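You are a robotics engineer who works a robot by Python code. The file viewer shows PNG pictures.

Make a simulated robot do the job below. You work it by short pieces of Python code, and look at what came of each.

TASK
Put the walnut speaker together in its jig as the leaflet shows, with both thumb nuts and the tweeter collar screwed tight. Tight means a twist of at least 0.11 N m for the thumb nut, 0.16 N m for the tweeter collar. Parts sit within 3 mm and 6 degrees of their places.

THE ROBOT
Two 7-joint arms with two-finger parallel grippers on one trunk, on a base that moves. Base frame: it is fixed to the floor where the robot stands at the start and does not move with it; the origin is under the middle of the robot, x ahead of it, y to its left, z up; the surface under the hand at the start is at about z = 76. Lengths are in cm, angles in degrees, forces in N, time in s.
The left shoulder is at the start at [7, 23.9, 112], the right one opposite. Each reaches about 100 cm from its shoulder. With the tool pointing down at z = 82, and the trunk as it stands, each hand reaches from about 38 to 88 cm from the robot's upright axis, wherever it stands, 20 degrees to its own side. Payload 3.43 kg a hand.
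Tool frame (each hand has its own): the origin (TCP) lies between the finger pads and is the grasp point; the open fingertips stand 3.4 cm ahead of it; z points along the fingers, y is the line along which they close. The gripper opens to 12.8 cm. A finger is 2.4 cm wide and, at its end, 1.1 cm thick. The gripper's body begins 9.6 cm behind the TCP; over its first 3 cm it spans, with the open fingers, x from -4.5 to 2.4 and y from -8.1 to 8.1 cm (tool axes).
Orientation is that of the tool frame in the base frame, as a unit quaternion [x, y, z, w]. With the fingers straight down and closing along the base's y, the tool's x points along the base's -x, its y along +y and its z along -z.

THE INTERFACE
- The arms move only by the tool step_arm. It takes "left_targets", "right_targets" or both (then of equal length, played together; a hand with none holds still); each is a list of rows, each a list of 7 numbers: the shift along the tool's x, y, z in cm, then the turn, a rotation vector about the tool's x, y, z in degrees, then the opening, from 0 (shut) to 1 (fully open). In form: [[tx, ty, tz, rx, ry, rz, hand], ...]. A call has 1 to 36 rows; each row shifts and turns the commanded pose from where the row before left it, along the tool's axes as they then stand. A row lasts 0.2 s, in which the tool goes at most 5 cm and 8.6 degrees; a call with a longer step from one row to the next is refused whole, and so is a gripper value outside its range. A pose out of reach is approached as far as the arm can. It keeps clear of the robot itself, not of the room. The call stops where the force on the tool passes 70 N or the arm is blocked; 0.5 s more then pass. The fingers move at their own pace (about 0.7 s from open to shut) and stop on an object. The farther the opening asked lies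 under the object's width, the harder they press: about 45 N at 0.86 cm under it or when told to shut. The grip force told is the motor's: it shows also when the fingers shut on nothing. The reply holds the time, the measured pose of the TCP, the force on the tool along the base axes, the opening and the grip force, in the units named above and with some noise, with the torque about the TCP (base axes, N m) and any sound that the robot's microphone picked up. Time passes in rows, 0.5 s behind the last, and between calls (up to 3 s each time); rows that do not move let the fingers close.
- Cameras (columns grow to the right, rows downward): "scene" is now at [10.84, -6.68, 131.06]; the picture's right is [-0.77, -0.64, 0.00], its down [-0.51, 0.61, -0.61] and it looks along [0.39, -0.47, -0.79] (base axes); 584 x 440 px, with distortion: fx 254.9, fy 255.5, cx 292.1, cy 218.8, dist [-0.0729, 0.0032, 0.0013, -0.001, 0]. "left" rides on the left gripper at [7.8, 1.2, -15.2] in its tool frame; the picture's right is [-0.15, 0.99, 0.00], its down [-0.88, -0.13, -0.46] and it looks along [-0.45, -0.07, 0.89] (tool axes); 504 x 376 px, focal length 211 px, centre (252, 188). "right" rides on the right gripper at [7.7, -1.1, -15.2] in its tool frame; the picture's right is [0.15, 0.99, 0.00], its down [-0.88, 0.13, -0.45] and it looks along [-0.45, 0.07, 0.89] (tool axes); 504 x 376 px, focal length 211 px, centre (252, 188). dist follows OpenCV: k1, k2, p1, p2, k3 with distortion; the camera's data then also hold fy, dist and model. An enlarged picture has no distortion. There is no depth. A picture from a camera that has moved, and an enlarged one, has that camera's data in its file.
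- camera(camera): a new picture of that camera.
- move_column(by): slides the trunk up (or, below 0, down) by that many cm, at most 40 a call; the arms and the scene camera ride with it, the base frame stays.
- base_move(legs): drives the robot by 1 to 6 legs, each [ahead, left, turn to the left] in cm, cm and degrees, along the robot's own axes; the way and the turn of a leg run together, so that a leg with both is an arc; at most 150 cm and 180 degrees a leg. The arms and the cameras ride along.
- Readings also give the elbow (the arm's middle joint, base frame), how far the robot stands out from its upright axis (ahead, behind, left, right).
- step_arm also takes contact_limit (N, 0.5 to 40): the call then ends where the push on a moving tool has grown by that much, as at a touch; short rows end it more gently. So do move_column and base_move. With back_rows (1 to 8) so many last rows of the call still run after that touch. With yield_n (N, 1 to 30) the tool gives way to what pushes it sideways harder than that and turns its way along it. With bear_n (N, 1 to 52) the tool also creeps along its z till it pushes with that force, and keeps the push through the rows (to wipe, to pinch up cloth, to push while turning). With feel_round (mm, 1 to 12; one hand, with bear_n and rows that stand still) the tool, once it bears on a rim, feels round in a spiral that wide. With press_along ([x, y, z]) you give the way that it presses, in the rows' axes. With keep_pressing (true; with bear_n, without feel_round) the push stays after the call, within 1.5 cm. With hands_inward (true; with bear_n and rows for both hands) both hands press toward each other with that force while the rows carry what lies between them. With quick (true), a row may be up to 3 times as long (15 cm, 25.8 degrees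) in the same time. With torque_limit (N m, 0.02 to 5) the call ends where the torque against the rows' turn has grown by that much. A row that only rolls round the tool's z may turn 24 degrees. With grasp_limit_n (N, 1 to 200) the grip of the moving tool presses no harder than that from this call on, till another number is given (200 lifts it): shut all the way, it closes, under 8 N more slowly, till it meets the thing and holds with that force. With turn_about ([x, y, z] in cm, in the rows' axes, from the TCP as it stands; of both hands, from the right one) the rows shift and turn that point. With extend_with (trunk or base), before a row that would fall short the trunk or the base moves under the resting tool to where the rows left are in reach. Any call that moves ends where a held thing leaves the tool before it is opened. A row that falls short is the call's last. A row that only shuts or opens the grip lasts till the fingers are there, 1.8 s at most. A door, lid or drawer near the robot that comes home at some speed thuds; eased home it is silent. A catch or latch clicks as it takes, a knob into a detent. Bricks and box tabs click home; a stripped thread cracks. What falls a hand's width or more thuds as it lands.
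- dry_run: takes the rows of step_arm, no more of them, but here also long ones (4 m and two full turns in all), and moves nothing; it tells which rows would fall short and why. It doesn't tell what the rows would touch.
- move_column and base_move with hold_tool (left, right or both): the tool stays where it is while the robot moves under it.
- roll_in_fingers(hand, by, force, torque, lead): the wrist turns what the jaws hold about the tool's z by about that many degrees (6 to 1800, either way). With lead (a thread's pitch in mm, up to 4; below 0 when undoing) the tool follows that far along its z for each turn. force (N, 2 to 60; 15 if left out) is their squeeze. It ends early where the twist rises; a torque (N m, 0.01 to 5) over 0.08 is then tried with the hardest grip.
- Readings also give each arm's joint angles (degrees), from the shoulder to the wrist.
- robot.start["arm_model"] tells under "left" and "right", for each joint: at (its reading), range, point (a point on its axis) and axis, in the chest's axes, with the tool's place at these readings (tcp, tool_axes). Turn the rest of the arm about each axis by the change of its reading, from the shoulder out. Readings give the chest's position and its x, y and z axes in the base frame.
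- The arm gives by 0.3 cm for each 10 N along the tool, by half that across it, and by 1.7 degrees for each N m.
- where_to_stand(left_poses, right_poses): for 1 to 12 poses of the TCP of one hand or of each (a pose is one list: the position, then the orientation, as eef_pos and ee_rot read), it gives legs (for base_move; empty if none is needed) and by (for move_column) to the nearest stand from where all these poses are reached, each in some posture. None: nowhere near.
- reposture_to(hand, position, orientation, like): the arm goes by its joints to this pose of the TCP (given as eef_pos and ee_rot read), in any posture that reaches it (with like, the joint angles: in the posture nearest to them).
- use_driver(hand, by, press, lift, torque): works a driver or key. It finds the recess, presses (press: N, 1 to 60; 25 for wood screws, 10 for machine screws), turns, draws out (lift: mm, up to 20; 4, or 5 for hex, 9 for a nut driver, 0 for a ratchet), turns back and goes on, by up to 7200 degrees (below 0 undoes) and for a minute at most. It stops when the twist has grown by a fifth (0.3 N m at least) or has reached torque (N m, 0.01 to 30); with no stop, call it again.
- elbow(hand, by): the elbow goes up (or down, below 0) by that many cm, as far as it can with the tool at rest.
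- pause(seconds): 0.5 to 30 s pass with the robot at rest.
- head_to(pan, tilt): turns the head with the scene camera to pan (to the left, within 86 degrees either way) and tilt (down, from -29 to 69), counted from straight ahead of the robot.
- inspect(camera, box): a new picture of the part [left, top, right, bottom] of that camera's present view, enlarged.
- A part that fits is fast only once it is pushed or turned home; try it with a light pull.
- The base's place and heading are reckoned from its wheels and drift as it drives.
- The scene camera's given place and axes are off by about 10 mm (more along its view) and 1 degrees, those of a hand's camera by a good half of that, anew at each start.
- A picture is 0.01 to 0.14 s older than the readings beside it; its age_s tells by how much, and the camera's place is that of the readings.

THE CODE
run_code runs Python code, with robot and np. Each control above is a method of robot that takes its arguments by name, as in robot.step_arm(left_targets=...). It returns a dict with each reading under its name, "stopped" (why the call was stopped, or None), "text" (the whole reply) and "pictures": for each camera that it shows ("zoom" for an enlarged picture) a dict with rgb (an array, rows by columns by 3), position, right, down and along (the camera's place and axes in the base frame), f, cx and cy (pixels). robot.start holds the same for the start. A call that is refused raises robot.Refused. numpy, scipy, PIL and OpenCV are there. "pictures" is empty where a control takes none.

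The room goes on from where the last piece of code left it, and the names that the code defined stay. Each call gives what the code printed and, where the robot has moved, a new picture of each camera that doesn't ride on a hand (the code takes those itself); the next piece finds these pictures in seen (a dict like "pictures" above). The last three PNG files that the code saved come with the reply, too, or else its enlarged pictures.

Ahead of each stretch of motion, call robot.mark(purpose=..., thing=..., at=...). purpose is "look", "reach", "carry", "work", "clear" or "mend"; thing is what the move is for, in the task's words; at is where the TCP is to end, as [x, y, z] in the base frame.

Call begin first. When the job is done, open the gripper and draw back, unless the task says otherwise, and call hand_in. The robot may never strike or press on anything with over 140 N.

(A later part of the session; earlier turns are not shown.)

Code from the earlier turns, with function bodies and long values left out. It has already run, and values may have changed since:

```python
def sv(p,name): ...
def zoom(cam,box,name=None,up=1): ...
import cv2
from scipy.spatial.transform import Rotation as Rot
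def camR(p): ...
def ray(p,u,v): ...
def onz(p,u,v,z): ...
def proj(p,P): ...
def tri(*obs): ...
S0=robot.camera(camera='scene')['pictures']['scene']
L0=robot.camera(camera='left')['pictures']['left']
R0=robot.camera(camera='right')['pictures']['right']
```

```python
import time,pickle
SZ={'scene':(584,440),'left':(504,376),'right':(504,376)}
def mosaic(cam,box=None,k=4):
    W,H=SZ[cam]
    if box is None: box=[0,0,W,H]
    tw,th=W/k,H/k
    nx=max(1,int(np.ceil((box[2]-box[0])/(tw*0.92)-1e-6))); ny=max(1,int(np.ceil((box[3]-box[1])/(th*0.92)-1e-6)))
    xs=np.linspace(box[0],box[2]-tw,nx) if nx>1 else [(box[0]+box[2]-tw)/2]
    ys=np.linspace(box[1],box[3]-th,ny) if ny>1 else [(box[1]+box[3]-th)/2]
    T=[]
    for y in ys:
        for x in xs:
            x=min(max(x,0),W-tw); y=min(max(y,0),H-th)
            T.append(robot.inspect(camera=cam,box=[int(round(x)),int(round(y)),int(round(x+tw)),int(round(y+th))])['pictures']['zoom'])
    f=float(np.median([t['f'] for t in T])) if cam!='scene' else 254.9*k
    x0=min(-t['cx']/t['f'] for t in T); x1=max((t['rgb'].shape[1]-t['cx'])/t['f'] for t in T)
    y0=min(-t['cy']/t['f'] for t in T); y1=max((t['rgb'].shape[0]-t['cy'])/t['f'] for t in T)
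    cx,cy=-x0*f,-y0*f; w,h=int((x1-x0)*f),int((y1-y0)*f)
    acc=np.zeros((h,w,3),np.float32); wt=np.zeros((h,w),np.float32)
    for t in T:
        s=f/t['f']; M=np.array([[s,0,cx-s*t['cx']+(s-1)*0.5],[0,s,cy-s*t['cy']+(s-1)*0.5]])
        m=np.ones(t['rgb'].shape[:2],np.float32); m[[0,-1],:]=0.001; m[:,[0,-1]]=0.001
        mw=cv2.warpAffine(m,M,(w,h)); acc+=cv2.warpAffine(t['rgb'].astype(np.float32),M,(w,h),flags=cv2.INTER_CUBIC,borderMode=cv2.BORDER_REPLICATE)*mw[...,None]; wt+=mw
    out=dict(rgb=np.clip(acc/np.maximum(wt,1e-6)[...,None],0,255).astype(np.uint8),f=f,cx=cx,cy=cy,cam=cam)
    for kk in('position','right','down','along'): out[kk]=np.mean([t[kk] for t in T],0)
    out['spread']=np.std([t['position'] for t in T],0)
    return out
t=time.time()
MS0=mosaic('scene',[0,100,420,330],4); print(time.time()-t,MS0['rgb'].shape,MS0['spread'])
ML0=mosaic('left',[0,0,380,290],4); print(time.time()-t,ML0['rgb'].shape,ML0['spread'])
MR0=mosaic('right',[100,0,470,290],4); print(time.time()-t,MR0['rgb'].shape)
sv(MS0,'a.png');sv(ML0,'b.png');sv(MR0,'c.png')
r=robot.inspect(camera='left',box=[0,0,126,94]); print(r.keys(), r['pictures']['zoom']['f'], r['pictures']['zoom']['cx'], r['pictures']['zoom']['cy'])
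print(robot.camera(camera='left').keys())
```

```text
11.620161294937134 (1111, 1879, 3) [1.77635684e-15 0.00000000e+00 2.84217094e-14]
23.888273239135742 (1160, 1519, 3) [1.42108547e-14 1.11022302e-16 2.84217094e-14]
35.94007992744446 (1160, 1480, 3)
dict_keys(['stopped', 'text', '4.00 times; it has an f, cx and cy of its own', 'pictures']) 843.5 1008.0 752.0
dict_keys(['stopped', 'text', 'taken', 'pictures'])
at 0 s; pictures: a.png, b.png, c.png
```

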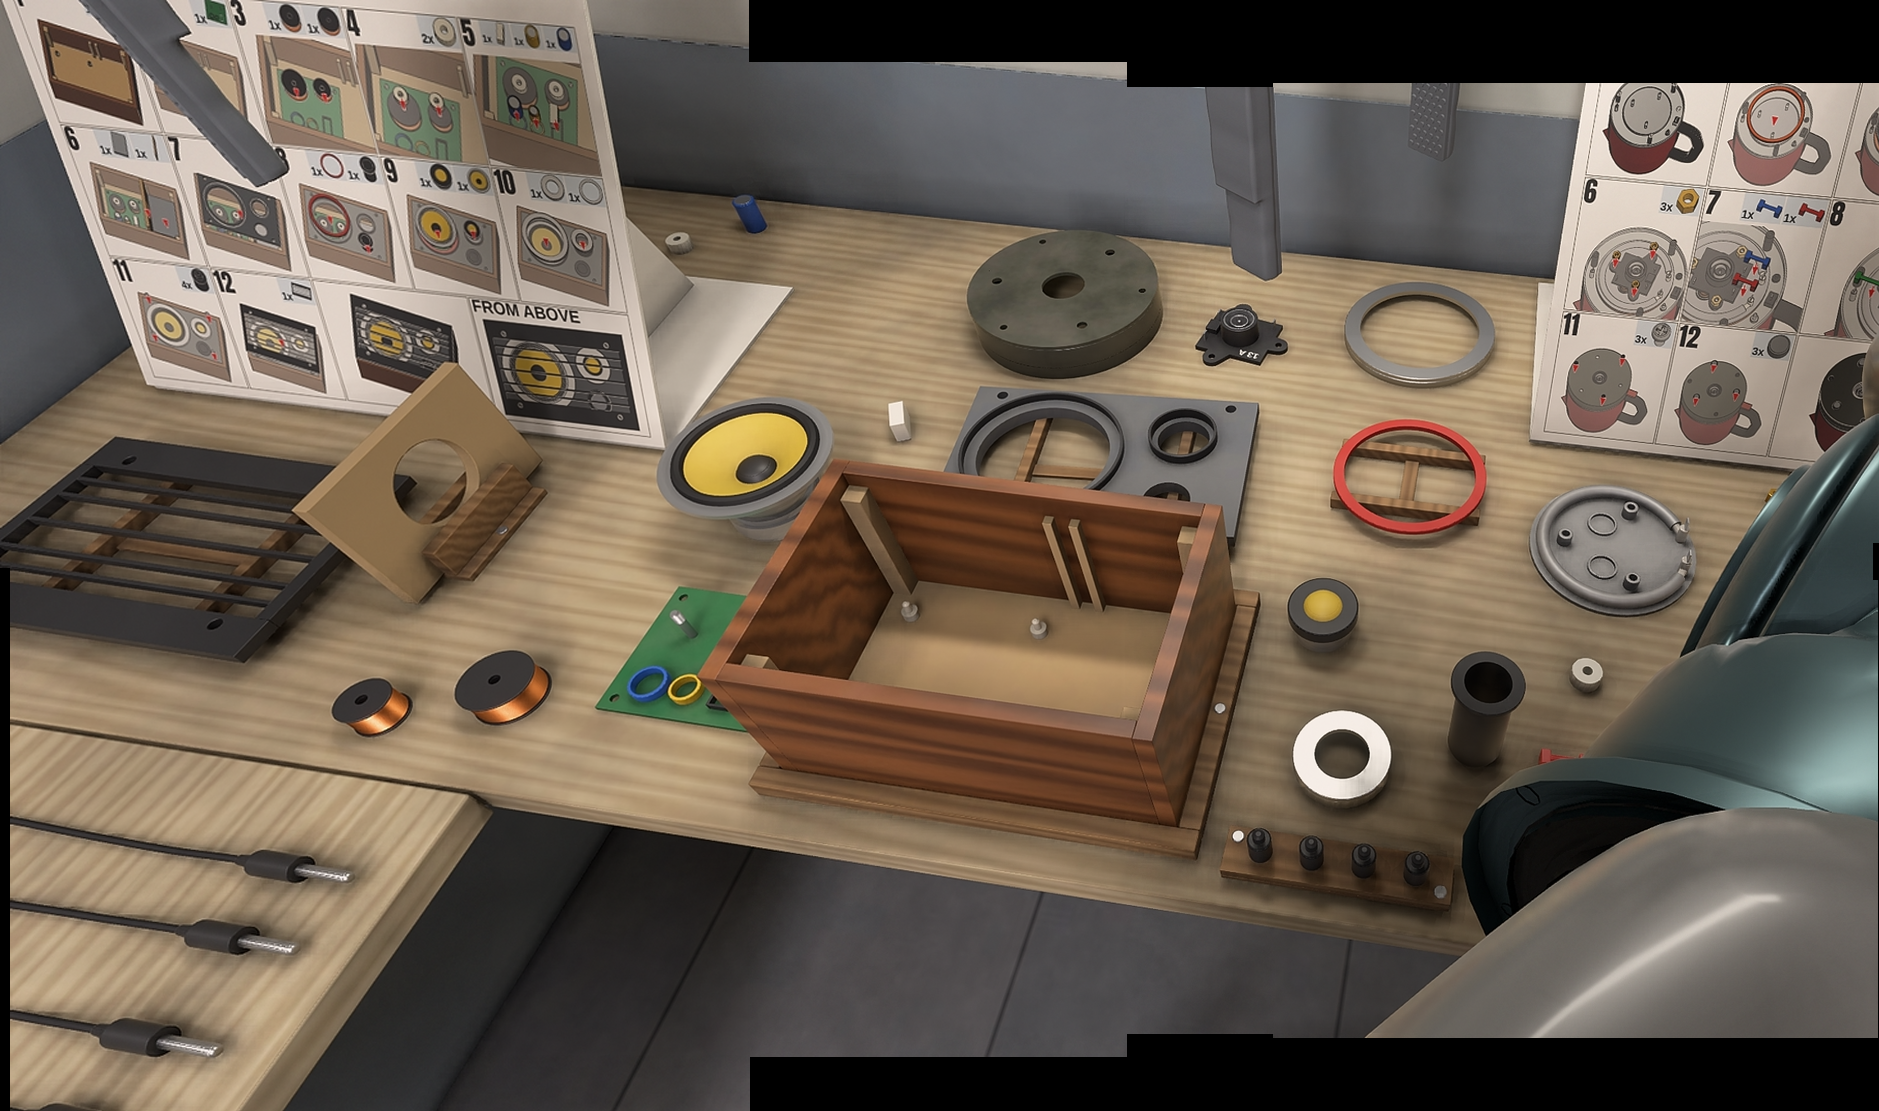

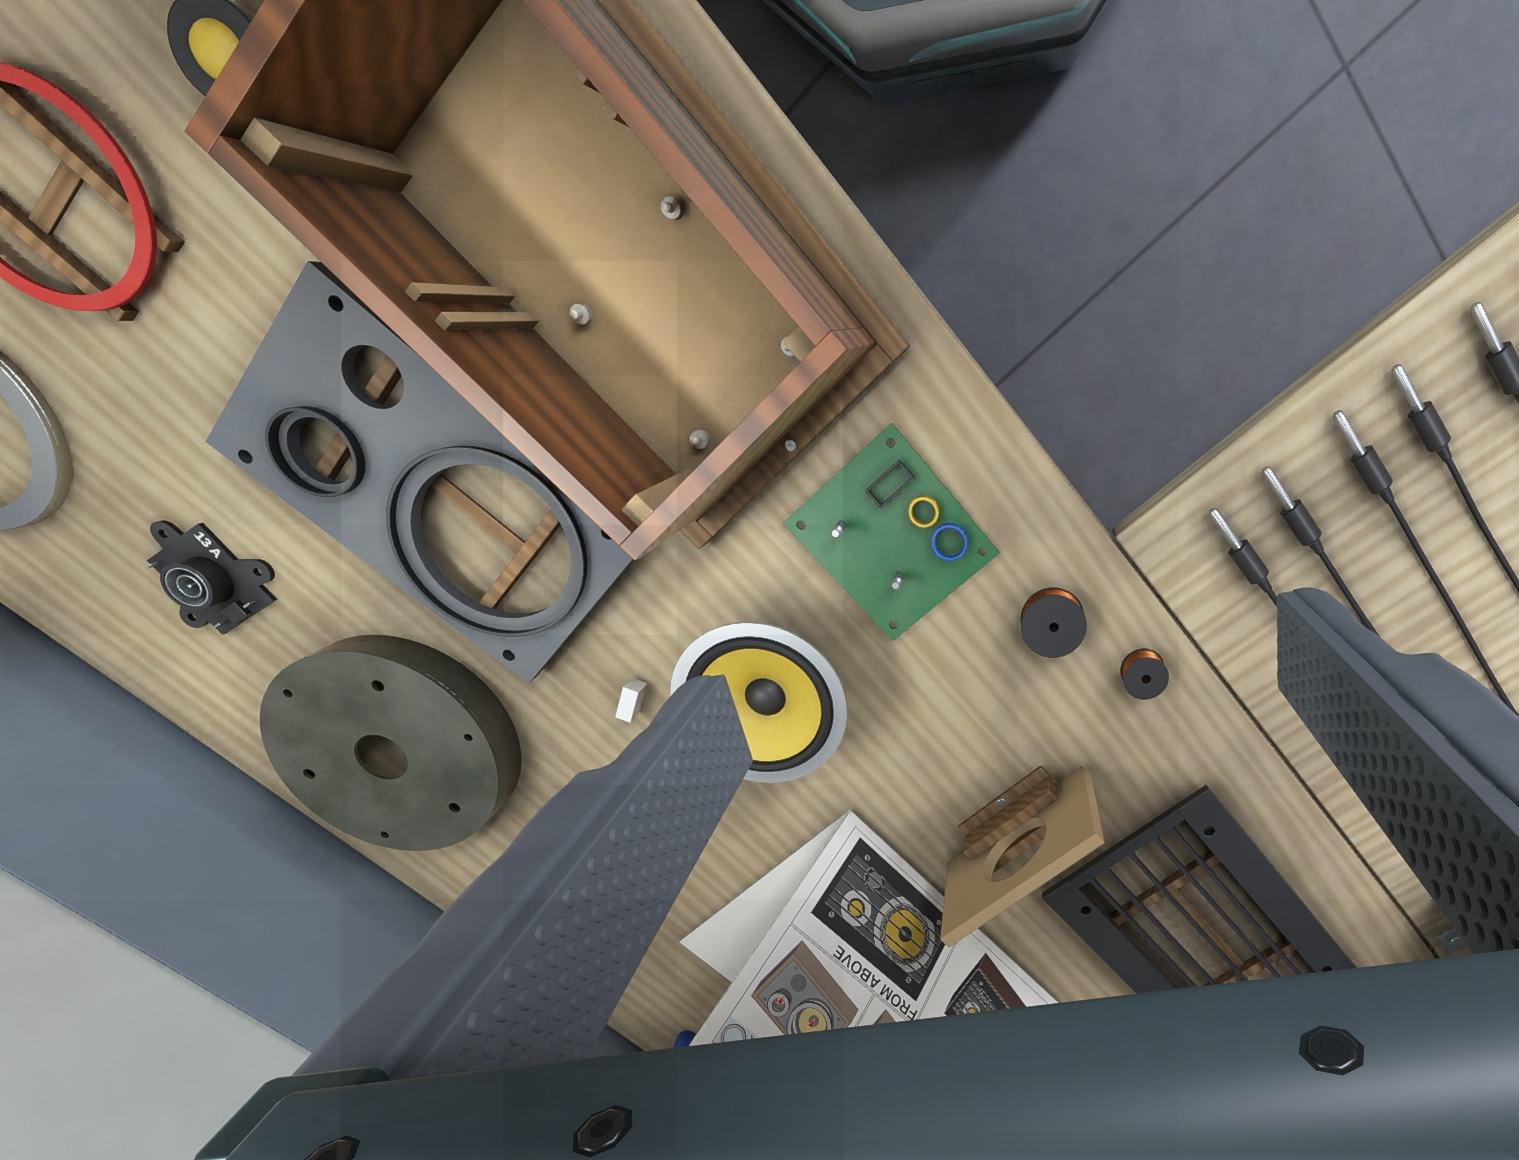

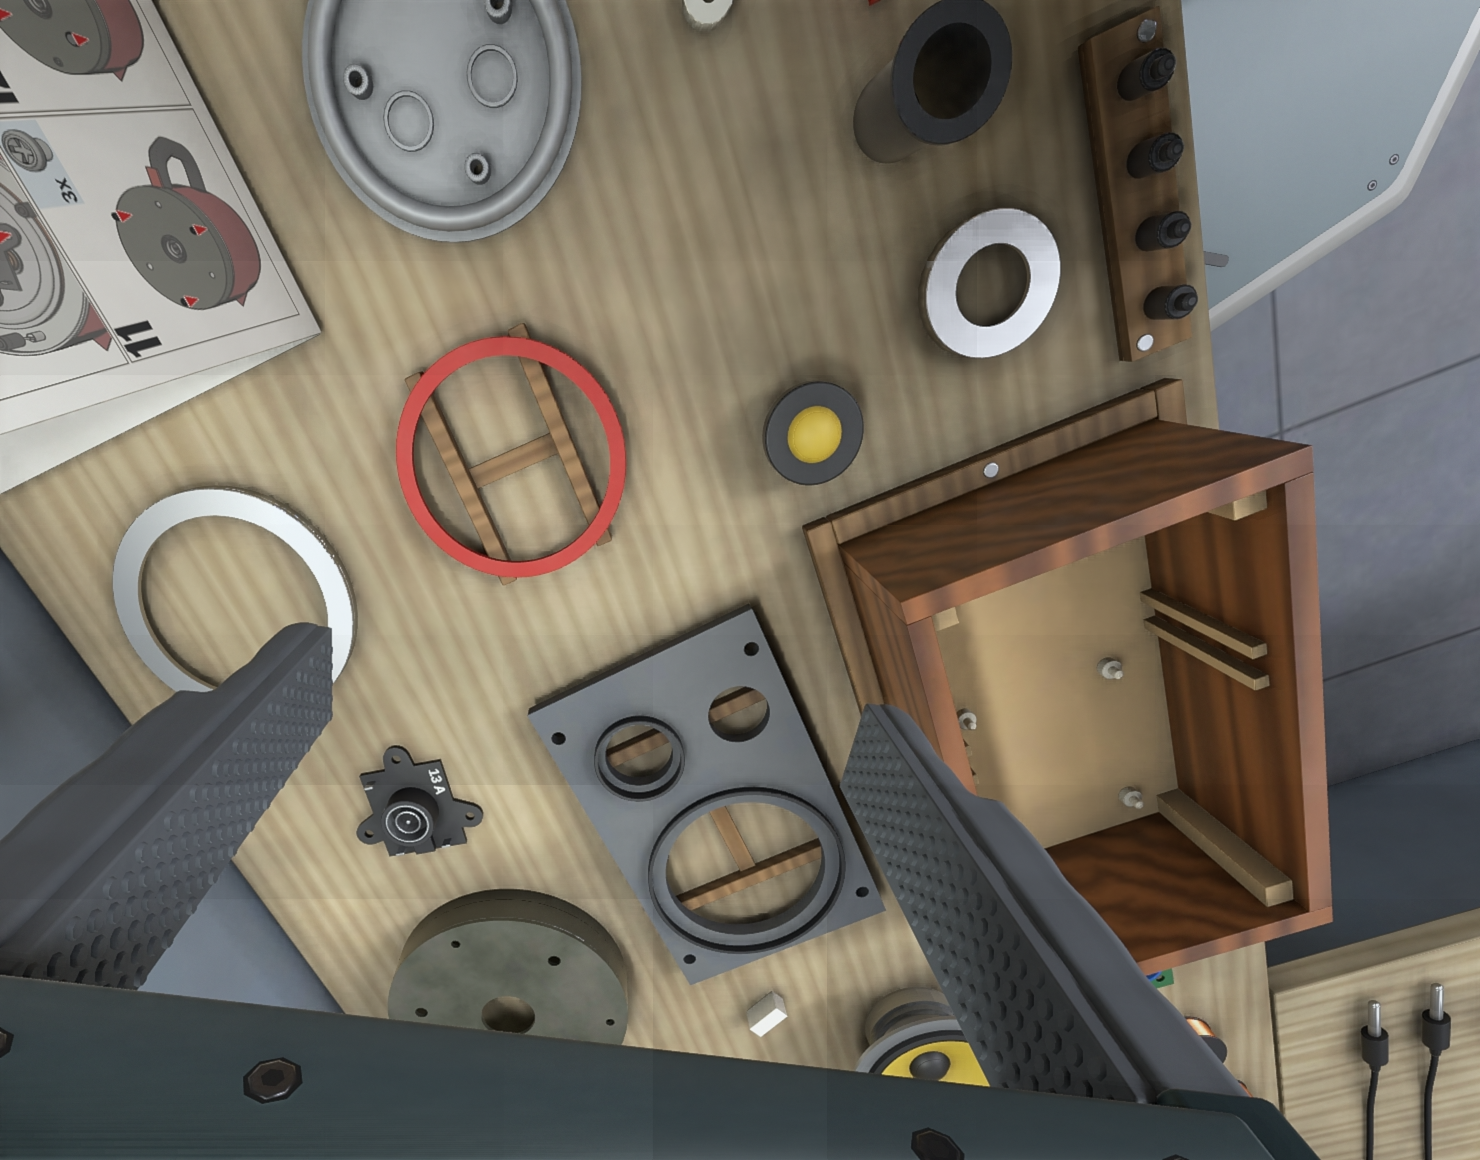

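```python
from scipy.optimize import least_squares
OB0={
'cBL':dict(S=(834,461),L=(637,560)),'cBR':dict(S=(1221,506),L=(186,131),R=(901,601)),'cFR':dict(S=(1157,741),R=(1311,445)),'cFL':dict(S=(702,679),L=(875,343),R=(1332,920)),
'bhBL':dict(S=(1002,395),L=(509,655),R=(689,959)),'bhBR':dict(S=(1230,409),L=(245,456),R=(558,738)),'bhFR':dict(L=(335,302),R=(751,649)),
'conn':dict(S=(1240,320),L=(187,586),R=(408,822)),
'k1':dict(S=(1082,325),L=(377,685),R=(554,960)),'k2':dict(S=(1142,291),L=(287,692),R=(455,944)),'k3':dict(S=(1109,252),L=(308,773),R=(421,1012)),'k4':dict(S=(1003,327),L=(468,737),R=(610,1022)),'k5':dict(S=(998,281),L=(454,807)),'k6':dict(S=(1042,241),L=(384,834)),
'coilS':dict(S=(360,698),L=(1146,679)),'coilB':dict(S=(493,679),L=(1053,627)),'pFL':dict(S=(614,698),L=(981,551)),'pBL':dict(S=(683,597),L=(893,625)),
'gh':dict(S=(214,624),L=(1210,831)),'jsR':dict(S=(1219,708),R=(991,469)),'ps1':dict(S=(1238,835),R=(1145,342)),'ps2':dict(S=(1440,891),R=(1148,29)),
'kb1':dict(S=(1564,537),R=(477,167)),'kb2':dict(S=(1631,510),R=(355,79)),'bs':dict(S=(503,530),L=(1001,801)),
'bBR':dict(S=(1258,403),L=(206,440),R=(529,712)),'bBL':dict(S=(980,387),L=(530,682),R=(692,985)),'leafR':dict(S=(664,448),L=(850,811)),'leafB':dict(S=(792,288),L=(680,942)),
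'gFR':dict(S=(243,652),L=(1206,789)),'pcFL':dict(S=(596,708),L=(999,552)),'pcBL':dict(S=(679,587),L=(893,640)),
}
def corr(p,c):
    q=dict(p); Rm=camR(p); U,_,Vt=np.linalg.svd(Rm); Rm=U@Vt
    q['position']=np.array(p['position'])+Rm@c[:3]; R2=Rm@Rot.from_rotvec(np.radians(c[3:6])).as_matrix()
    q['right'],q['down'],q['along']=R2.T; return q
IM={'S':MS0,'L':ML0,'R':MR0}; names=list(OB0)
X0=np.array([tri(*[(IM[k],*uv) for k,uv in OB0[n].items()])[0] for n in names])
def res(x):
    cs={k:corr(IM[k],x[6*i:6*i+6]) for i,k in enumerate('SLR')}; X=x[18:].reshape(-1,3); r=[]
    for n,P in zip(names,X):
        for k,uv in OB0[n].items(): r+=list((proj(cs[k],P)[0]-uv)/0.8)
    r+=list(x[:6]/np.array([.6,.6,1,.6,.6,.6]))+list(x[6:12]/0.35)+list(x[12:18]/0.35)
    return np.array(r)
s=least_squares(res,np.r_[np.zeros(18),X0.ravel()],loss='soft_l1')
print(s.x[:18].reshape(3,6).round(2),np.abs(s.fun).max(),s.fun.std())
P0=dict(zip(names,s.x[18:].reshape(-1,3)))
CAL={'scene':s.x[:6].copy(),'left':s.x[6:12].copy(),'right':s.x[12:18].copy()}
e=P0['cFL']-P0['cFR']; print(np.degrees(np.arctan2(e[1],e[0])),np.linalg.norm(e), np.linalg.norm(P0['cBL']-P0['cFL']))
TH=np.degrees(np.arctan2(e[1],e[0]))-90
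def T(P):
    c,s_=np.cos(np.radians(TH)),np.sin(np.radians(TH)); P=np.array(P,float); Q=P.copy(); Q[...,0]=c*P[...,0]+s_*P[...,1]; Q[...,1]=-s_*P[...,0]+c*P[...,1]; return Q
def B(Q):
    c,s_=np.cos(np.radians(TH)),np.sin(np.radians(TH)); P=np.array(Q,float); Q=P.copy(); Q[...,0]=c*P[...,0]-s_*P[...,1]; Q[...,1]=s_*P[...,0]+c*P[...,1]; return Q
for n in names: print(n,P0[n].round(2),T(P0[n]).round(2))
```

```text
[[ 0.38 -0.18  1.74 -0.14  0.22 -0.21]
 [ 0.06  0.35  0.19 -0.3   0.25  0.25]
 [ 0.21 -0.24 -0.23  0.15 -0.03 -0.48]] 38.85003750950062 3.0623362647029686
31.689138698014723 22.87381070759379 15.048931764489978
cBL [ 60.53 -20.63  86.56] [49.35 40.67 86.56]
cBR [ 40.82 -32.6   86.67] [49.19 17.61 86.67]
cFR [ 33.   -19.94  86.6 ] [34.3  17.61 86.6 ]
cFL [52.47 -7.92 86.62] [34.3  40.48 86.62]
bhBL [ 66.89 -35.03  77.81] [64.95 38.51 77.81]
bhBR [ 53.04 -44.94  77.81] [66.1  21.53 77.81]
bhFR [ 46.51 -35.87  77.8 ] [54.95 20.73 77.8 ]
conn [ 59.57 -52.68  77.86] [76.12 23.02 77.86]
k1 [ 67.18 -43.33  79.07] [72.16 34.4  79.07]
k2 [ 66.81 -49.27  79.07] [77.02 30.97 79.07]
k3 [ 72.49 -50.96  79.15] [81.44 34.91 79.15]
k4 [ 71.57 -39.24  79.07] [70.99 40.28 79.07]
k5 [ 76.58 -42.68  78.94] [76.55 42.75 78.94]
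k6 [ 77.81 -48.29  79.17] [81.96 40.84 79.17]
coilS [74.73  5.47 77.89] [34.6  66.46 77.89]
coilB [70.3  -0.08 77.8 ] [36.99 59.78 77.8 ]
pFL [65.22 -3.92 76.18] [37.6  53.43 76.18]
pBL [ 69.15 -10.45  76.19] [45.22 53.35 76.19]
gh [87.26  9.16 77.87] [38.04 79.06 77.87]
jsR [ 36.34 -26.62  77.09] [41.74 16.94 77.09]
ps1 [ 30.14 -21.66  76.78] [34.27 14.27 76.78]
ps2 [ 19.84 -26.28  76.73] [32.79  3.07 76.73]
kb1 [ 28.16 -51.6   76.32] [58.7  -3.15 76.32]
kb2 [ 25.98 -56.69  76.29] [61.88 -7.68 76.29]
bs [83.24 -5.49 76.58] [48.39 67.95 76.58]
bBR [ 51.87 -46.66  77.78] [66.96 19.62 77.78]
bBL [ 68.86 -34.46  77.83] [65.5  40.49 77.83]
leafR [ 82.4  -16.43  76.56] [57.26 61.49 76.56]
leafB [ 92.47 -32.81  76.21] [76.49 61.44 76.21]
gFR [83.8   8.83 77.68] [36.51 75.94 77.68]
pcFL [65.49 -2.86 76.04] [36.83 54.22 76.04]
pcBL [ 70.19 -10.7   76.11] [45.97 54.11 76.11]
at 0 s; pictures: none, as the robot has not moved
```

```python
cs={k:corr(IM[k],s.x[6*i:6*i+6]) for i,k in enumerate('SLR')}
for n in names:
    rr={k:(proj(cs[k],P0[n])[0]-uv).round(1).tolist() for k,uv in OB0[n].items()}
    if max(np.abs(v).max() for v in rr.values())>1.5: print(n,rr)
Sx=corr(S0,CAL['scene']); Lx=corr(L0,CAL['left']); Rx=corr(R0,CAL['right'])
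print('edge',[T(onz(cs['S'],u,v,76)).round(1) for u,v in[(492,808),(1000,880),(1480,945),(468,795),(230,1100)]])
print('back',[T(onz(cs['S'],u,v,76)).round(1) for u,v in[(640,190),(1550,278),(130,350),(5,440)]])
for z in (5,15,25):
    print('base',z,[onz(cs['L'],u,v,z).round(1) for u,v in[(765,5),(872,95),(1075,42),(1105,5)]],[onz(cs['R'],u,v,z).round(1) for u,v in[(1212,328),(1410,200),(1478,50)]])
print('kettle',[ (T(onz(Sx,u,v,z)).round(1)) for u,v,z in[(553,250,95),(575,290,80),(584,280,95),(560,232,95)]])
for n,(u,v,z) in dict(blue=(754,226,76),nut1=(678,238,77),nut2=(1587,671,77),leafTL=(0,0,76),leafL=(148,387,76),leafKL=(1531,440,76),ring=(1420,331,76.5),gasket=(1410,475,77.8),tweeter=(1322,606,78.5),collar=(1341,754,77.5),tube=(1488,683,82),woofer=(745,458,81),res=(900,436,76)).items():
    print(n,T(onz(cs['S'],u,v,z)).round(1))
# leaflet top corner: assume same u as bottom corner
o,d=ray(Sx,113,79); oT,dT=T(o),T(d); print('leaf top',oT+dT*(61.5-oT[1])/dT[1])
o,d=ray(Sx,353,72); oT,dT=T(o),T(d); kl=T(onz(cs['S'],1531,440,76)); print('kleaf top',oT+dT*(kl[1]-oT[1])/dT[1])
```

```text
cFR {'S': [-3.2, -0.4], 'R': [-0.2, -0.9]}
cFL {'S': [-0.9, 0.5], 'L': [-31.1, 0.8], 'R': [0.2, -0.8]}
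gFR {'S': [-0.4, 0.5], 'L': [-3.1, 0.2]}
edge [array([30. , 56.3, 76. ]), array([30.2, 26.6, 76. ]), array([30.5,  0.7, 76. ]), array([30.6, 58.1, 76. ]), array([14.6, 58.9, 76. ])]
back [array([88.3, 82.3, 76. ]), array([87.9, -1.6, 76. ]), array([ 61.4, 109.4,  76. ]), array([ 51.3, 109.8,  76. ])]
base 5 [array([ 17.5, -22.5,   5. ]), array([ 27.3, -12.3,   5. ]), array([26. , 11.9,  5. ]), array([23.2, 15.7,  5. ])] [array([22.4, 26. ,  5. ]), array([ 6.9, 41.9,  5. ]), array([-6.5, 41.3,  5. ])]
base 15 [array([ 20.3, -20.8,  15. ]), array([ 29.3, -11.4,  15. ]), array([28.1, 10.9, 15. ]), array([25.6, 14.3, 15. ])] [array([23.4, 19.7, 15. ]), array([ 9.2, 34.2, 15. ]), array([-3. , 33.6, 15. ])]
base 25 [array([ 23.1, -19. ,  25. ]), array([ 31.4, -10.5,  25. ]), array([30.2,  9.9, 25. ]), array([27.9, 13. , 25. ])] [array([24.3, 13.4, 25. ]), array([11.5, 26.5, 25. ]), array([ 0.5, 26. , 25. ])]
kettle [array([ 39.1, -36.6,  95. ]), array([ 40. , -55.6,  80. ]), array([ 33.7, -40. ,  95. ]), array([ 43.4, -40.1,  95. ])]
blue [84.6 69.2 76. ]
nut1 [80.6 73.6 77. ]
nut2 [47.6 -4.6 77. ]
leafTL [112.9 175.7  76. ]
leafL [ 57.8 104.4  76. ]
leafKL [68.  -0.6 76. ]
ring [78.6  8.7 76.5]
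gasket [61.5  7.8 77.8]
tweeter [49.  12.  78.5]
collar [39.6  9.4 77.5]
tube [42.7  1.7 82. ]
woofer [53.4 51.1 81. ]
res [61.4 45.6 76. ]
leaf top [ 72.51765226  61.5        101.89694598]
kleaf top [ 85.46640275  -0.62434001 101.24823971]
at 0 s; pictures: none, as the robot has not moved
```

```python
del OB0['cFL']['L']; OB0['cFR']['S']=(1154,741); del OB0['gFR']; names=list(OB0)
X0=np.array([P0[n] for n in names])
s=least_squares(res,np.r_[np.zeros(18),X0.ravel()],loss='soft_l1')
P0=dict(zip(names,s.x[18:].reshape(-1,3)))
CAL={'scene':s.x[:6].copy(),'left':s.x[6:12].copy(),'right':s.x[12:18].copy()}
cs={k:corr(IM[k],s.x[6*i:6*i+6]) for i,k in enumerate('SLR')}
print(s.x[:18].reshape(3,6).round(2),np.abs(s.fun).max())
e=P0['cFL']-P0['cFR']; e2=P0['cBL']-P0['cBR']; print(np.degrees(np.arctan2(e[1],e[0])),np.degrees(np.arctan2(e2[1],e2[0])))
TH=-58.5
AM=robot.start['arm_model']
def fk(side,q):
    m=AM[side]; Rm=np.eye(3); t=np.zeros(3); pts=[]
    for i in range(7):
        p=np.array(m['point'][i]); a=np.array(m['axis'][i]); pts.append(Rm@p+t)
        Ri=Rot.from_rotvec(a/np.linalg.norm(a)*np.radians(q[i]-m['at'][i])).as_matrix()
        t=Rm@(p-Ri@p)+t; Rm=Rm@Ri
    return Rm@np.array(m['tcp'])+t, Rm@np.array(m['tool_axes']).T, np.array(pts)
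def Rz(a): return Rot.from_euler('z',a,degrees=True).as_matrix()
DOWN=np.diag([-1.,1,-1])
def ori(yaw,tilt=None):
    "tool orientation in base frame; yaw in table frame; tilt = rotvec (deg) in table frame"
    M=Rz(yaw)@DOWN
    if tilt is not None: M=Rot.from_rotvec(np.radians(tilt)).as_matrix()@M
    return Rz(TH)@M
def pose7(Pt,yaw,tilt=None): return list(map(float,B(Pt)))+list(map(float,Rot.from_matrix(ori(yaw,tilt)).as_quat()))
for lp,rp in [([pose7([41,50,80],0),pose7([44,34,82],0),pose7([34.6,66.5,80],0),pose7([43,87,81],0),pose7([80.6,73.6,80],0),pose7([84.6,69.2,81],0)],[pose7([47.6,-4.6,80],0),pose7([78.6,8.7,80],0),pose7([33.5,8,81],0),pose7([42,25,90],0)]),
   ([pose7([84.6,69.2,81],0)],None),([pose7([100,30,81],0)],None),([pose7([108,30,81],0)],None)]:
    r=robot.where_to_stand(left_poses=lp,right_poses=rp) if rp else robot.where_to_stand(left_poses=lp)
    print(r['text'])
# wall
for k,pts in dict(S=[(610,28),(1120,80),(1550,120)],L=[(0,866),(300,1045)]).items():
    for u,v in pts:
        o,d=ray(cs[k],u,v); o,d=T(o),T(d); print(k,[(o+d*(w-o[0])/d[0]).round(1) for w in(88,90,93)])
```

```text
[[ 0.4  -0.22  1.72 -0.22  0.2  -0.16]
 [ 0.08  0.29  0.17 -0.39  0.29  0.23]
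 [ 0.19 -0.22 -0.21  0.2  -0.08 -0.41]] 1.7168994551085153
31.520681000086224 31.304420841287982
legs: [[37.5, -15.0, 0.0], [0.0, 0.0, -60.0]]
by: 30.0
legs: [[30.0, -7.5, 0.0], [0.0, 0.0, -60.0]]
by: 0.0
legs: [[15.0, -30.0, 0.0], [0.0, 0.0, -60.0]]
by: 0.0
legs: [[15.0, -22.5, 0.0], [0.0, 0.0, -90.0]]
by: 0.0
S [array([88. , 76.4, 91. ]), array([90. , 78.3, 89.9]), array([93. , 81.1, 88.4])]
S [array([88. , 34.2, 90.1]), array([90. , 35. , 89.1]), array([93. , 36.1, 87.5])]
S [array([88. ,  1. , 89.7]), array([90. ,  0.8, 88.7]), array([93. ,  0.7, 87.1])]
L [array([88. , 29.3, 90.2]), array([90. , 28.8, 88.9]), array([93. , 28.1, 86.9])]
L [array([88. , 47.1, 90.3]), array([90. , 47.2, 89. ]), array([93. , 47.3, 87.1])]
at 0 s; pictures: scene
```

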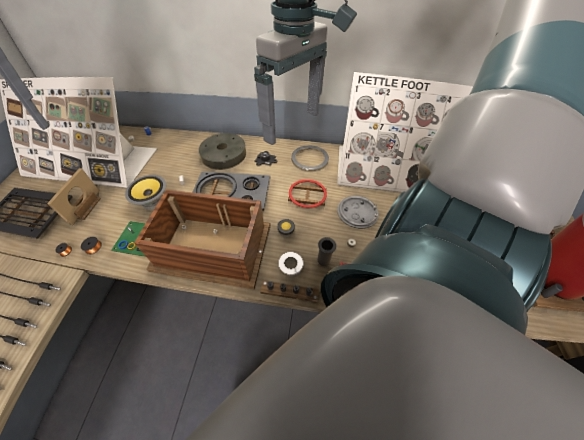

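```python
def rel7(Pt,yaw,st,tilt=None):
    w0,u0,h=st; M=Rz(-h); p=M@(np.array(Pt,float)-[w0,u0,0]); O=M@Rz(-TH)@ori(yaw,tilt)
    return list(map(float,p))+list(map(float,Rot.from_matrix(O).as_quat()))
for st in [(0,26,0),(4,26,0),(7,26,0),(10,26,0),(4,26,-10)]:
    lp=[rel7([41,50,80],0,st),rel7([44,34,82],0,st),rel7([38,32,82],0,st),rel7([42,29,96],0,st),rel7([34.6,66.5,80],0,st),rel7([43,87,81],0,st),rel7([80.6,73.6,80],0,st),rel7([84.6,69.2,81],0,st,[0,-10,0])]
    rp=[rel7([47.6,-4.6,80],0,st),rel7([78.6,8.7,80],0,st),rel7([33.5,5,81],0,st),rel7([33.5,12,81],0,st),rel7([42,25,90],0,st),rel7([36.5,38,91],0,st),rel7([36.5,20,91],0,st),rel7([44,31,83],0,st)]
    print(st,robot.where_to_stand(left_poses=lp)['text'].replace('\n',' '),'|',robot.where_to_stand(right_poses=rp)['text'].replace('\n',' '),'|',robot.where_to_stand(left_poses=lp,right_poses=rp)['text'].replace('\n',' '))
zoom('right',[380,0,504,94],'a.png',1.5); zoom('left',[170,0,296,94],'b.png',1.5); zoom('scene',[240,0,370,150],'c.png',1.5)
```

```text
(0, 26, 0) legs: [[15.0, 7.5, 0.0], [0.0, 0.0, -15.0]] by: 20.0 | legs: [[15.0, -7.5, 0.0]] by: 20.0 | legs: [[22.5, 7.5, 0.0], [0.0, 0.0, -15.0]] by: 30.0
(4, 26, 0) legs: [[7.5, 7.5, 0.0], [0.0, 0.0, -15.0]] by: 20.0 | legs: [[22.5, 0.0, 0.0]] by: 30.0 | legs: [[15.0, 15.0, 0.0], [0.0, 0.0, -15.0]] by: 30.0
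(7, 26, 0) legs: [[7.5, 7.5, 0.0], [0.0, 0.0, -15.0]] by: 20.0 | legs: [[7.5, -7.5, 0.0]] by: 20.0 | legs: [[15.0, 7.5, 0.0], [0.0, 0.0, -15.0]] by: 30.0
(10, 26, 0) legs: [[7.5, 7.5, 0.0]] by: 20.0 | legs: [] by: 20.0 | legs: [[7.5, 7.5, 0.0]] by: 30.0
(4, 26, -10) legs: [[15.0, 15.0, 0.0]] by: 30.0 | legs: [[22.5, 7.5, 0.0]] by: 30.0 | legs: [[15.0, 7.5, 0.0]] by: 30.0
at 0 s; pictures: scene, a.png, b.png, c.png
```

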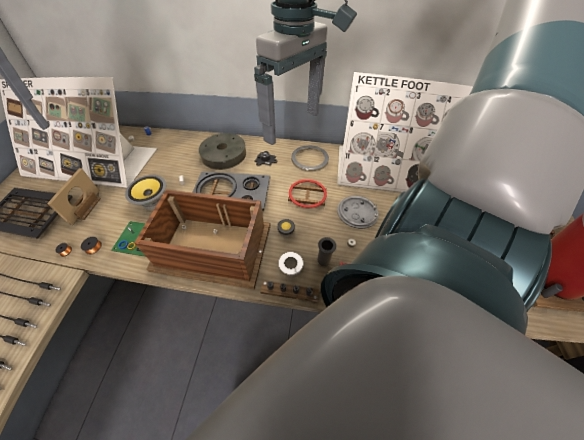

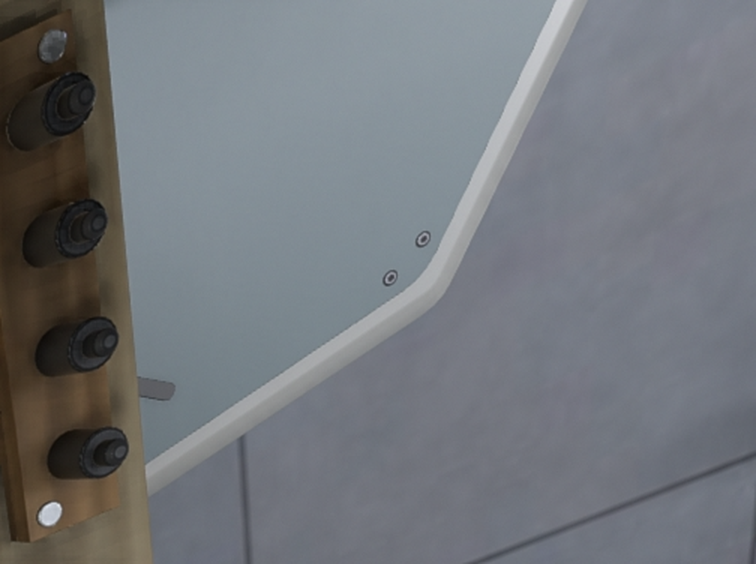

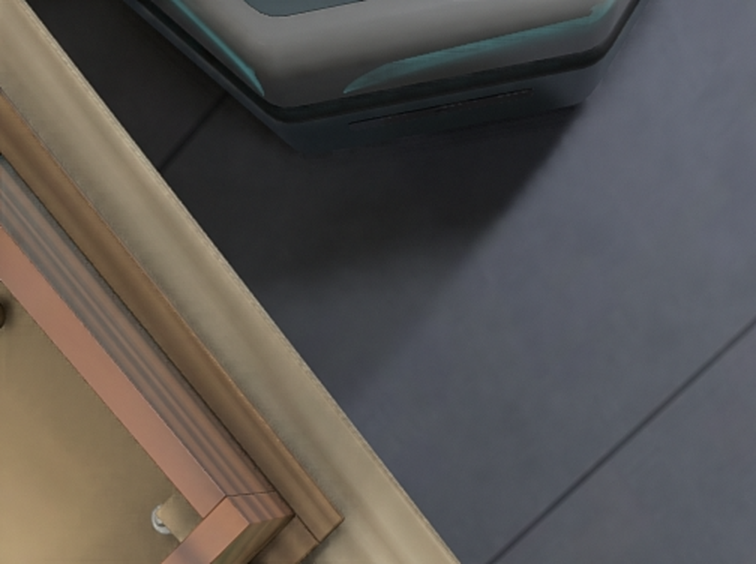

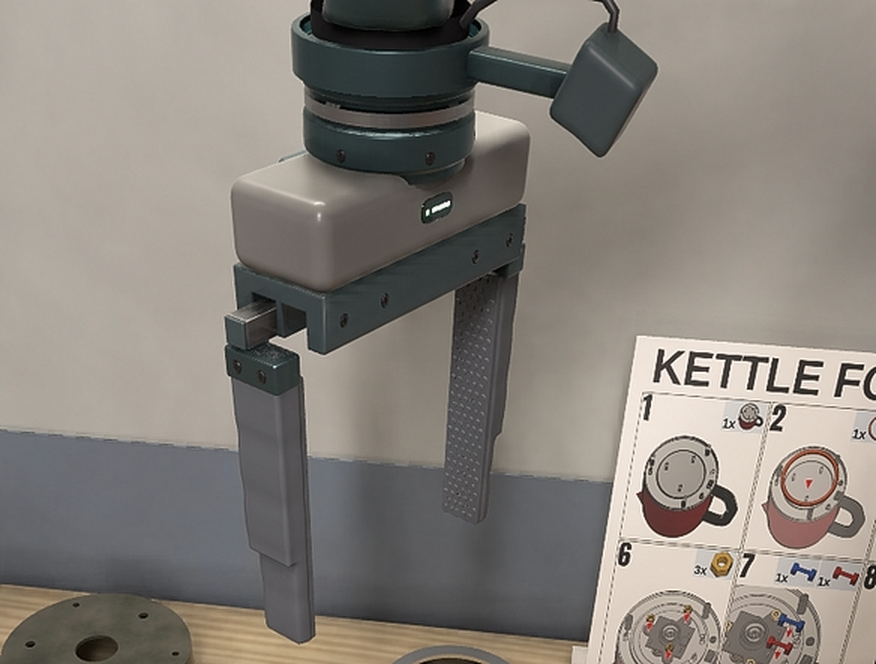

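```python
st=(6,26,0)
LP=dict(board=([41,50,80],0),in1=([44,34,82],0),in2=([38,32,82],0),above=([42,29,96],0),coilS=([34.6,66.5,80],0),grille=([43,87,81],0),nut1=([80.6,73.6,80],0),blue=([84.6,69.2,81],0))
RP=dict(nut2=([47.6,-4.6,80],0),ring=([78.6,8.7,80],0),p1=([33.5,5,81],0),p4=([33.5,12,81],0),c=([42,25,90],0),h1=([36.5,38,91],0),h2=([36.5,20,91],0),inn=([44,31,83],0))
for n,(p,y) in LP.items(): print('L',n,robot.where_to_stand(left_poses=[rel7(p,y,st)])['text'].replace('\n',' '))
for n,(p,y) in RP.items(): print('R',n,robot.where_to_stand(right_poses=[rel7(p,y,st)])['text'].replace('\n',' '))
def ik(side,p,O,q0,w0=1e-3):
    lo,hi=np.array(AM[side]['range']).T
    def f(q):
        t,Rm,_=fk(side,q); return np.r_[t-p,Rot.from_matrix(Rm@O.T).as_rotvec()*30,(q-q0)*w0]
    r=least_squares(f,np.clip(q0,lo+1,hi-1),bounds=(lo,hi)); return r.x,np.linalg.norm(r.fun[:6])
for side in('left','right'):
    t,Rm,pts=fk(side,AM[side]['at']); print(side,pts.round(1))
```

```text
L board legs: [] by: 10.0
L in1 legs: [] by: 0.0
L in2 legs: [] by: 0.0
L above legs: [] by: 0.0
L coilS legs: [] by: 10.0
L grille legs: [] by: 0.0
L nut1 legs: [[15.0, 0.0, 0.0]] by: 0.0
L blue legs: [[15.0, 0.0, 0.0]] by: 0.0
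R nut2 legs: [] by: 0.0
R ring legs: [[7.5, 0.0, 0.0]] by: 0.0
R p1 legs: [] by: 20.0
R p4 legs: [] by: 20.0
R c legs: [] by: 0.0
R h1 legs: [] by: 0.0
R h2 legs: [] by: -10.0
R inn legs: [] by: 0.0
left [[ 6.6 16.5  0. ]
 [ 6.6 24.1  0. ]
 [18.6 26.3  4.1]
 [46.9 28.2 14.4]
 [52.7 19.6 18.8]
 [58.7 -1.3 26.1]
 [58.8 -1.3 20.6]]
right [[  6.6 -16.1   0.1]
 [  6.6 -23.8   0.1]
 [  7.1 -34.5   7.1]
 [ 11.4 -59.5  23.4]
 [ 22.  -55.9  21.9]
 [ 40.2 -43.7  15.3]
 [ 40.2 -43.7   9.8]]
at 0 s; pictures: scene
```

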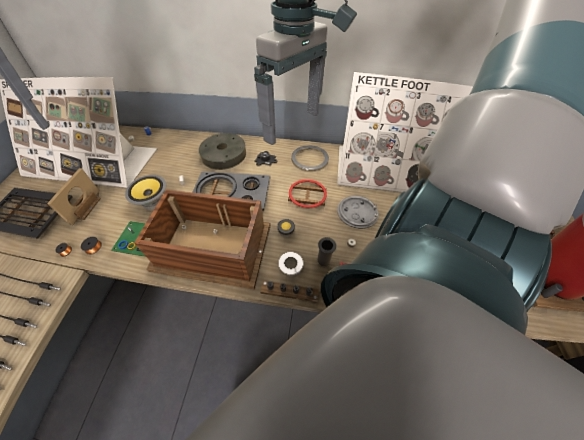

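```python
def show(r,keys=('left','right')):
    if r.get('stopped'): print('STOPPED',r['stopped'])
    print(r['text'])
robot.mark(purpose='reach',thing='crossover board',at=list(map(float,B([65.6,24.3,124]))))
r=robot.move_column(by=10); print(r['stopped'])
r=robot.base_move(legs=[[19.0,20.4,-58.4]]); show(r)
r=robot.head_to(pan=5,tilt=55); LAST=r; print(r['text'])
sv(robot.camera(camera='left')['pictures']['left'],'a.png'); sv(robot.camera(camera='right')['pictures']['right'],'b.png')
```

```text
None
clock: 5.0
left_eef_pos: [53.78, -44.62, 124.1]
left_ee_rot: [0.496, 0.868, 0.001, 0.001]
left_force: [-0.4, 0.2, -0.4]
left_torque: [0.0, -0.01, -0.03]
left_opening: 12.78
left_grasp_force: 0.1
left_joint angles: [108.7, 9.5, -77.1, 78.5, -74.3, 108.7, -106.3]
left_elbow: [73.18, -19.08, 136.15]
right_eef_pos: [7.93, -50.11, 113.21]
right_ee_rot: [0.497, 0.868, 0.001, 0.001]
right_force: [-0.4, 0.3, 1.3]
right_torque: [0.04, -0.02, -0.03]
right_opening: 12.78
right_grasp_force: 0.0
right_joint angles: [-3.8, 122.9, 6.6, 124.9, 118.8, -73.3, 33.7]
right_elbow: [-20.6, -33.07, 144.87]
trunk travel left (down, up): [-69.8, 24.2]
robot x, y, heading: [25.25, 7.79, -59.4]
stands out: [64.4, 29.9, 35.3, 68.8]
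chest position: [25.04, 7.23, 121.86]
chest axes: [[0.5079, -0.8614, -0.0028], [0.8614, 0.5079, 0.002], [-0.0003, -0.0035, 1.0]]
head pan, tilt: [-50.1, 52.3]
clock: 6.7
left_eef_pos: [53.9, -44.71, 123.93]
left_ee_rot: [0.496, 0.868, 0.001, 0.0]
left_force: [-0.3, -0.8, -0.4]
left_torque: [0.03, -0.02, -0.02]
left_opening: 12.78
left_grasp_force: 0.0
left_joint angles: [108.7, 9.6, -77.1, 78.6, -74.3, 108.7, -106.3]
left_elbow: [73.19, -18.85, 136.18]
right_eef_pos: [7.88, -50.38, 113.21]
right_ee_rot: [0.497, 0.868, 0.0, 0.0]
right_force: [0.2, 0.4, -0.6]
right_torque: [-0.03, 0.03, -0.03]
right_opening: 12.78
right_grasp_force: 0.1
right_joint angles: [-3.9, 123.0, 6.7, 124.9, 118.8, -73.3, 33.7]
right_elbow: [-20.41, -33.08, 145.32]
trunk travel left (down, up): [-69.8, 24.2]
robot x, y, heading: [25.25, 7.79, -59.3]
stands out: [64.5, 29.9, 35.4, 68.8]
chest position: [25.08, 6.96, 121.83]
chest axes: [[0.5083, -0.8612, -0.0035], [0.8612, 0.5083, 0.0017], [0.0003, -0.0039, 1.0]]
head pan, tilt: [5.0, 55.0]
at 7 s; pictures: scene, a.png, b.png
```

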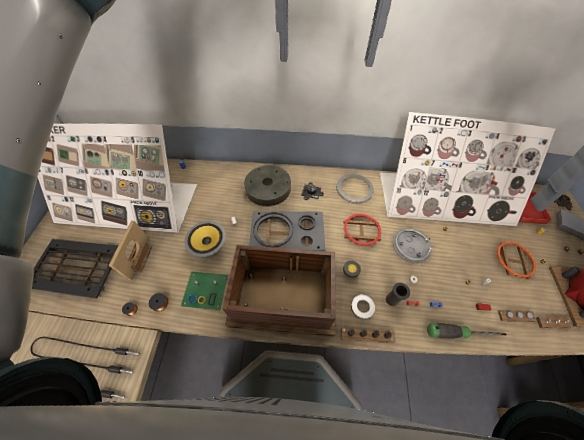

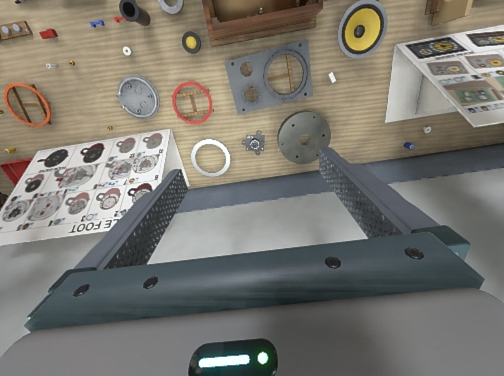

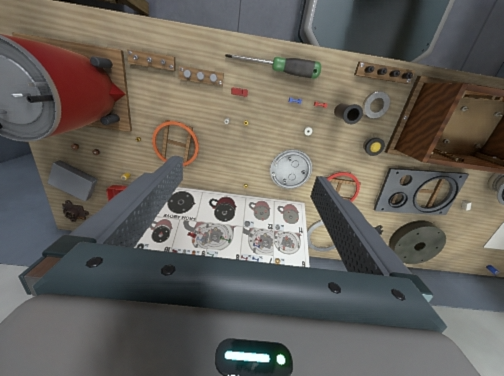

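```python
MS1=mosaic('scene',[20,110,584,360],4)
MR1=mosaic('right',[0,0,504,290],4)
ML1=mosaic('left',[0,0,504,220],4)
sv(MS1,'a.png');sv(MR1,'b.png');sv(ML1,'c.png')
```

```text
at 7 s; pictures: none, as the robot has not moved
```

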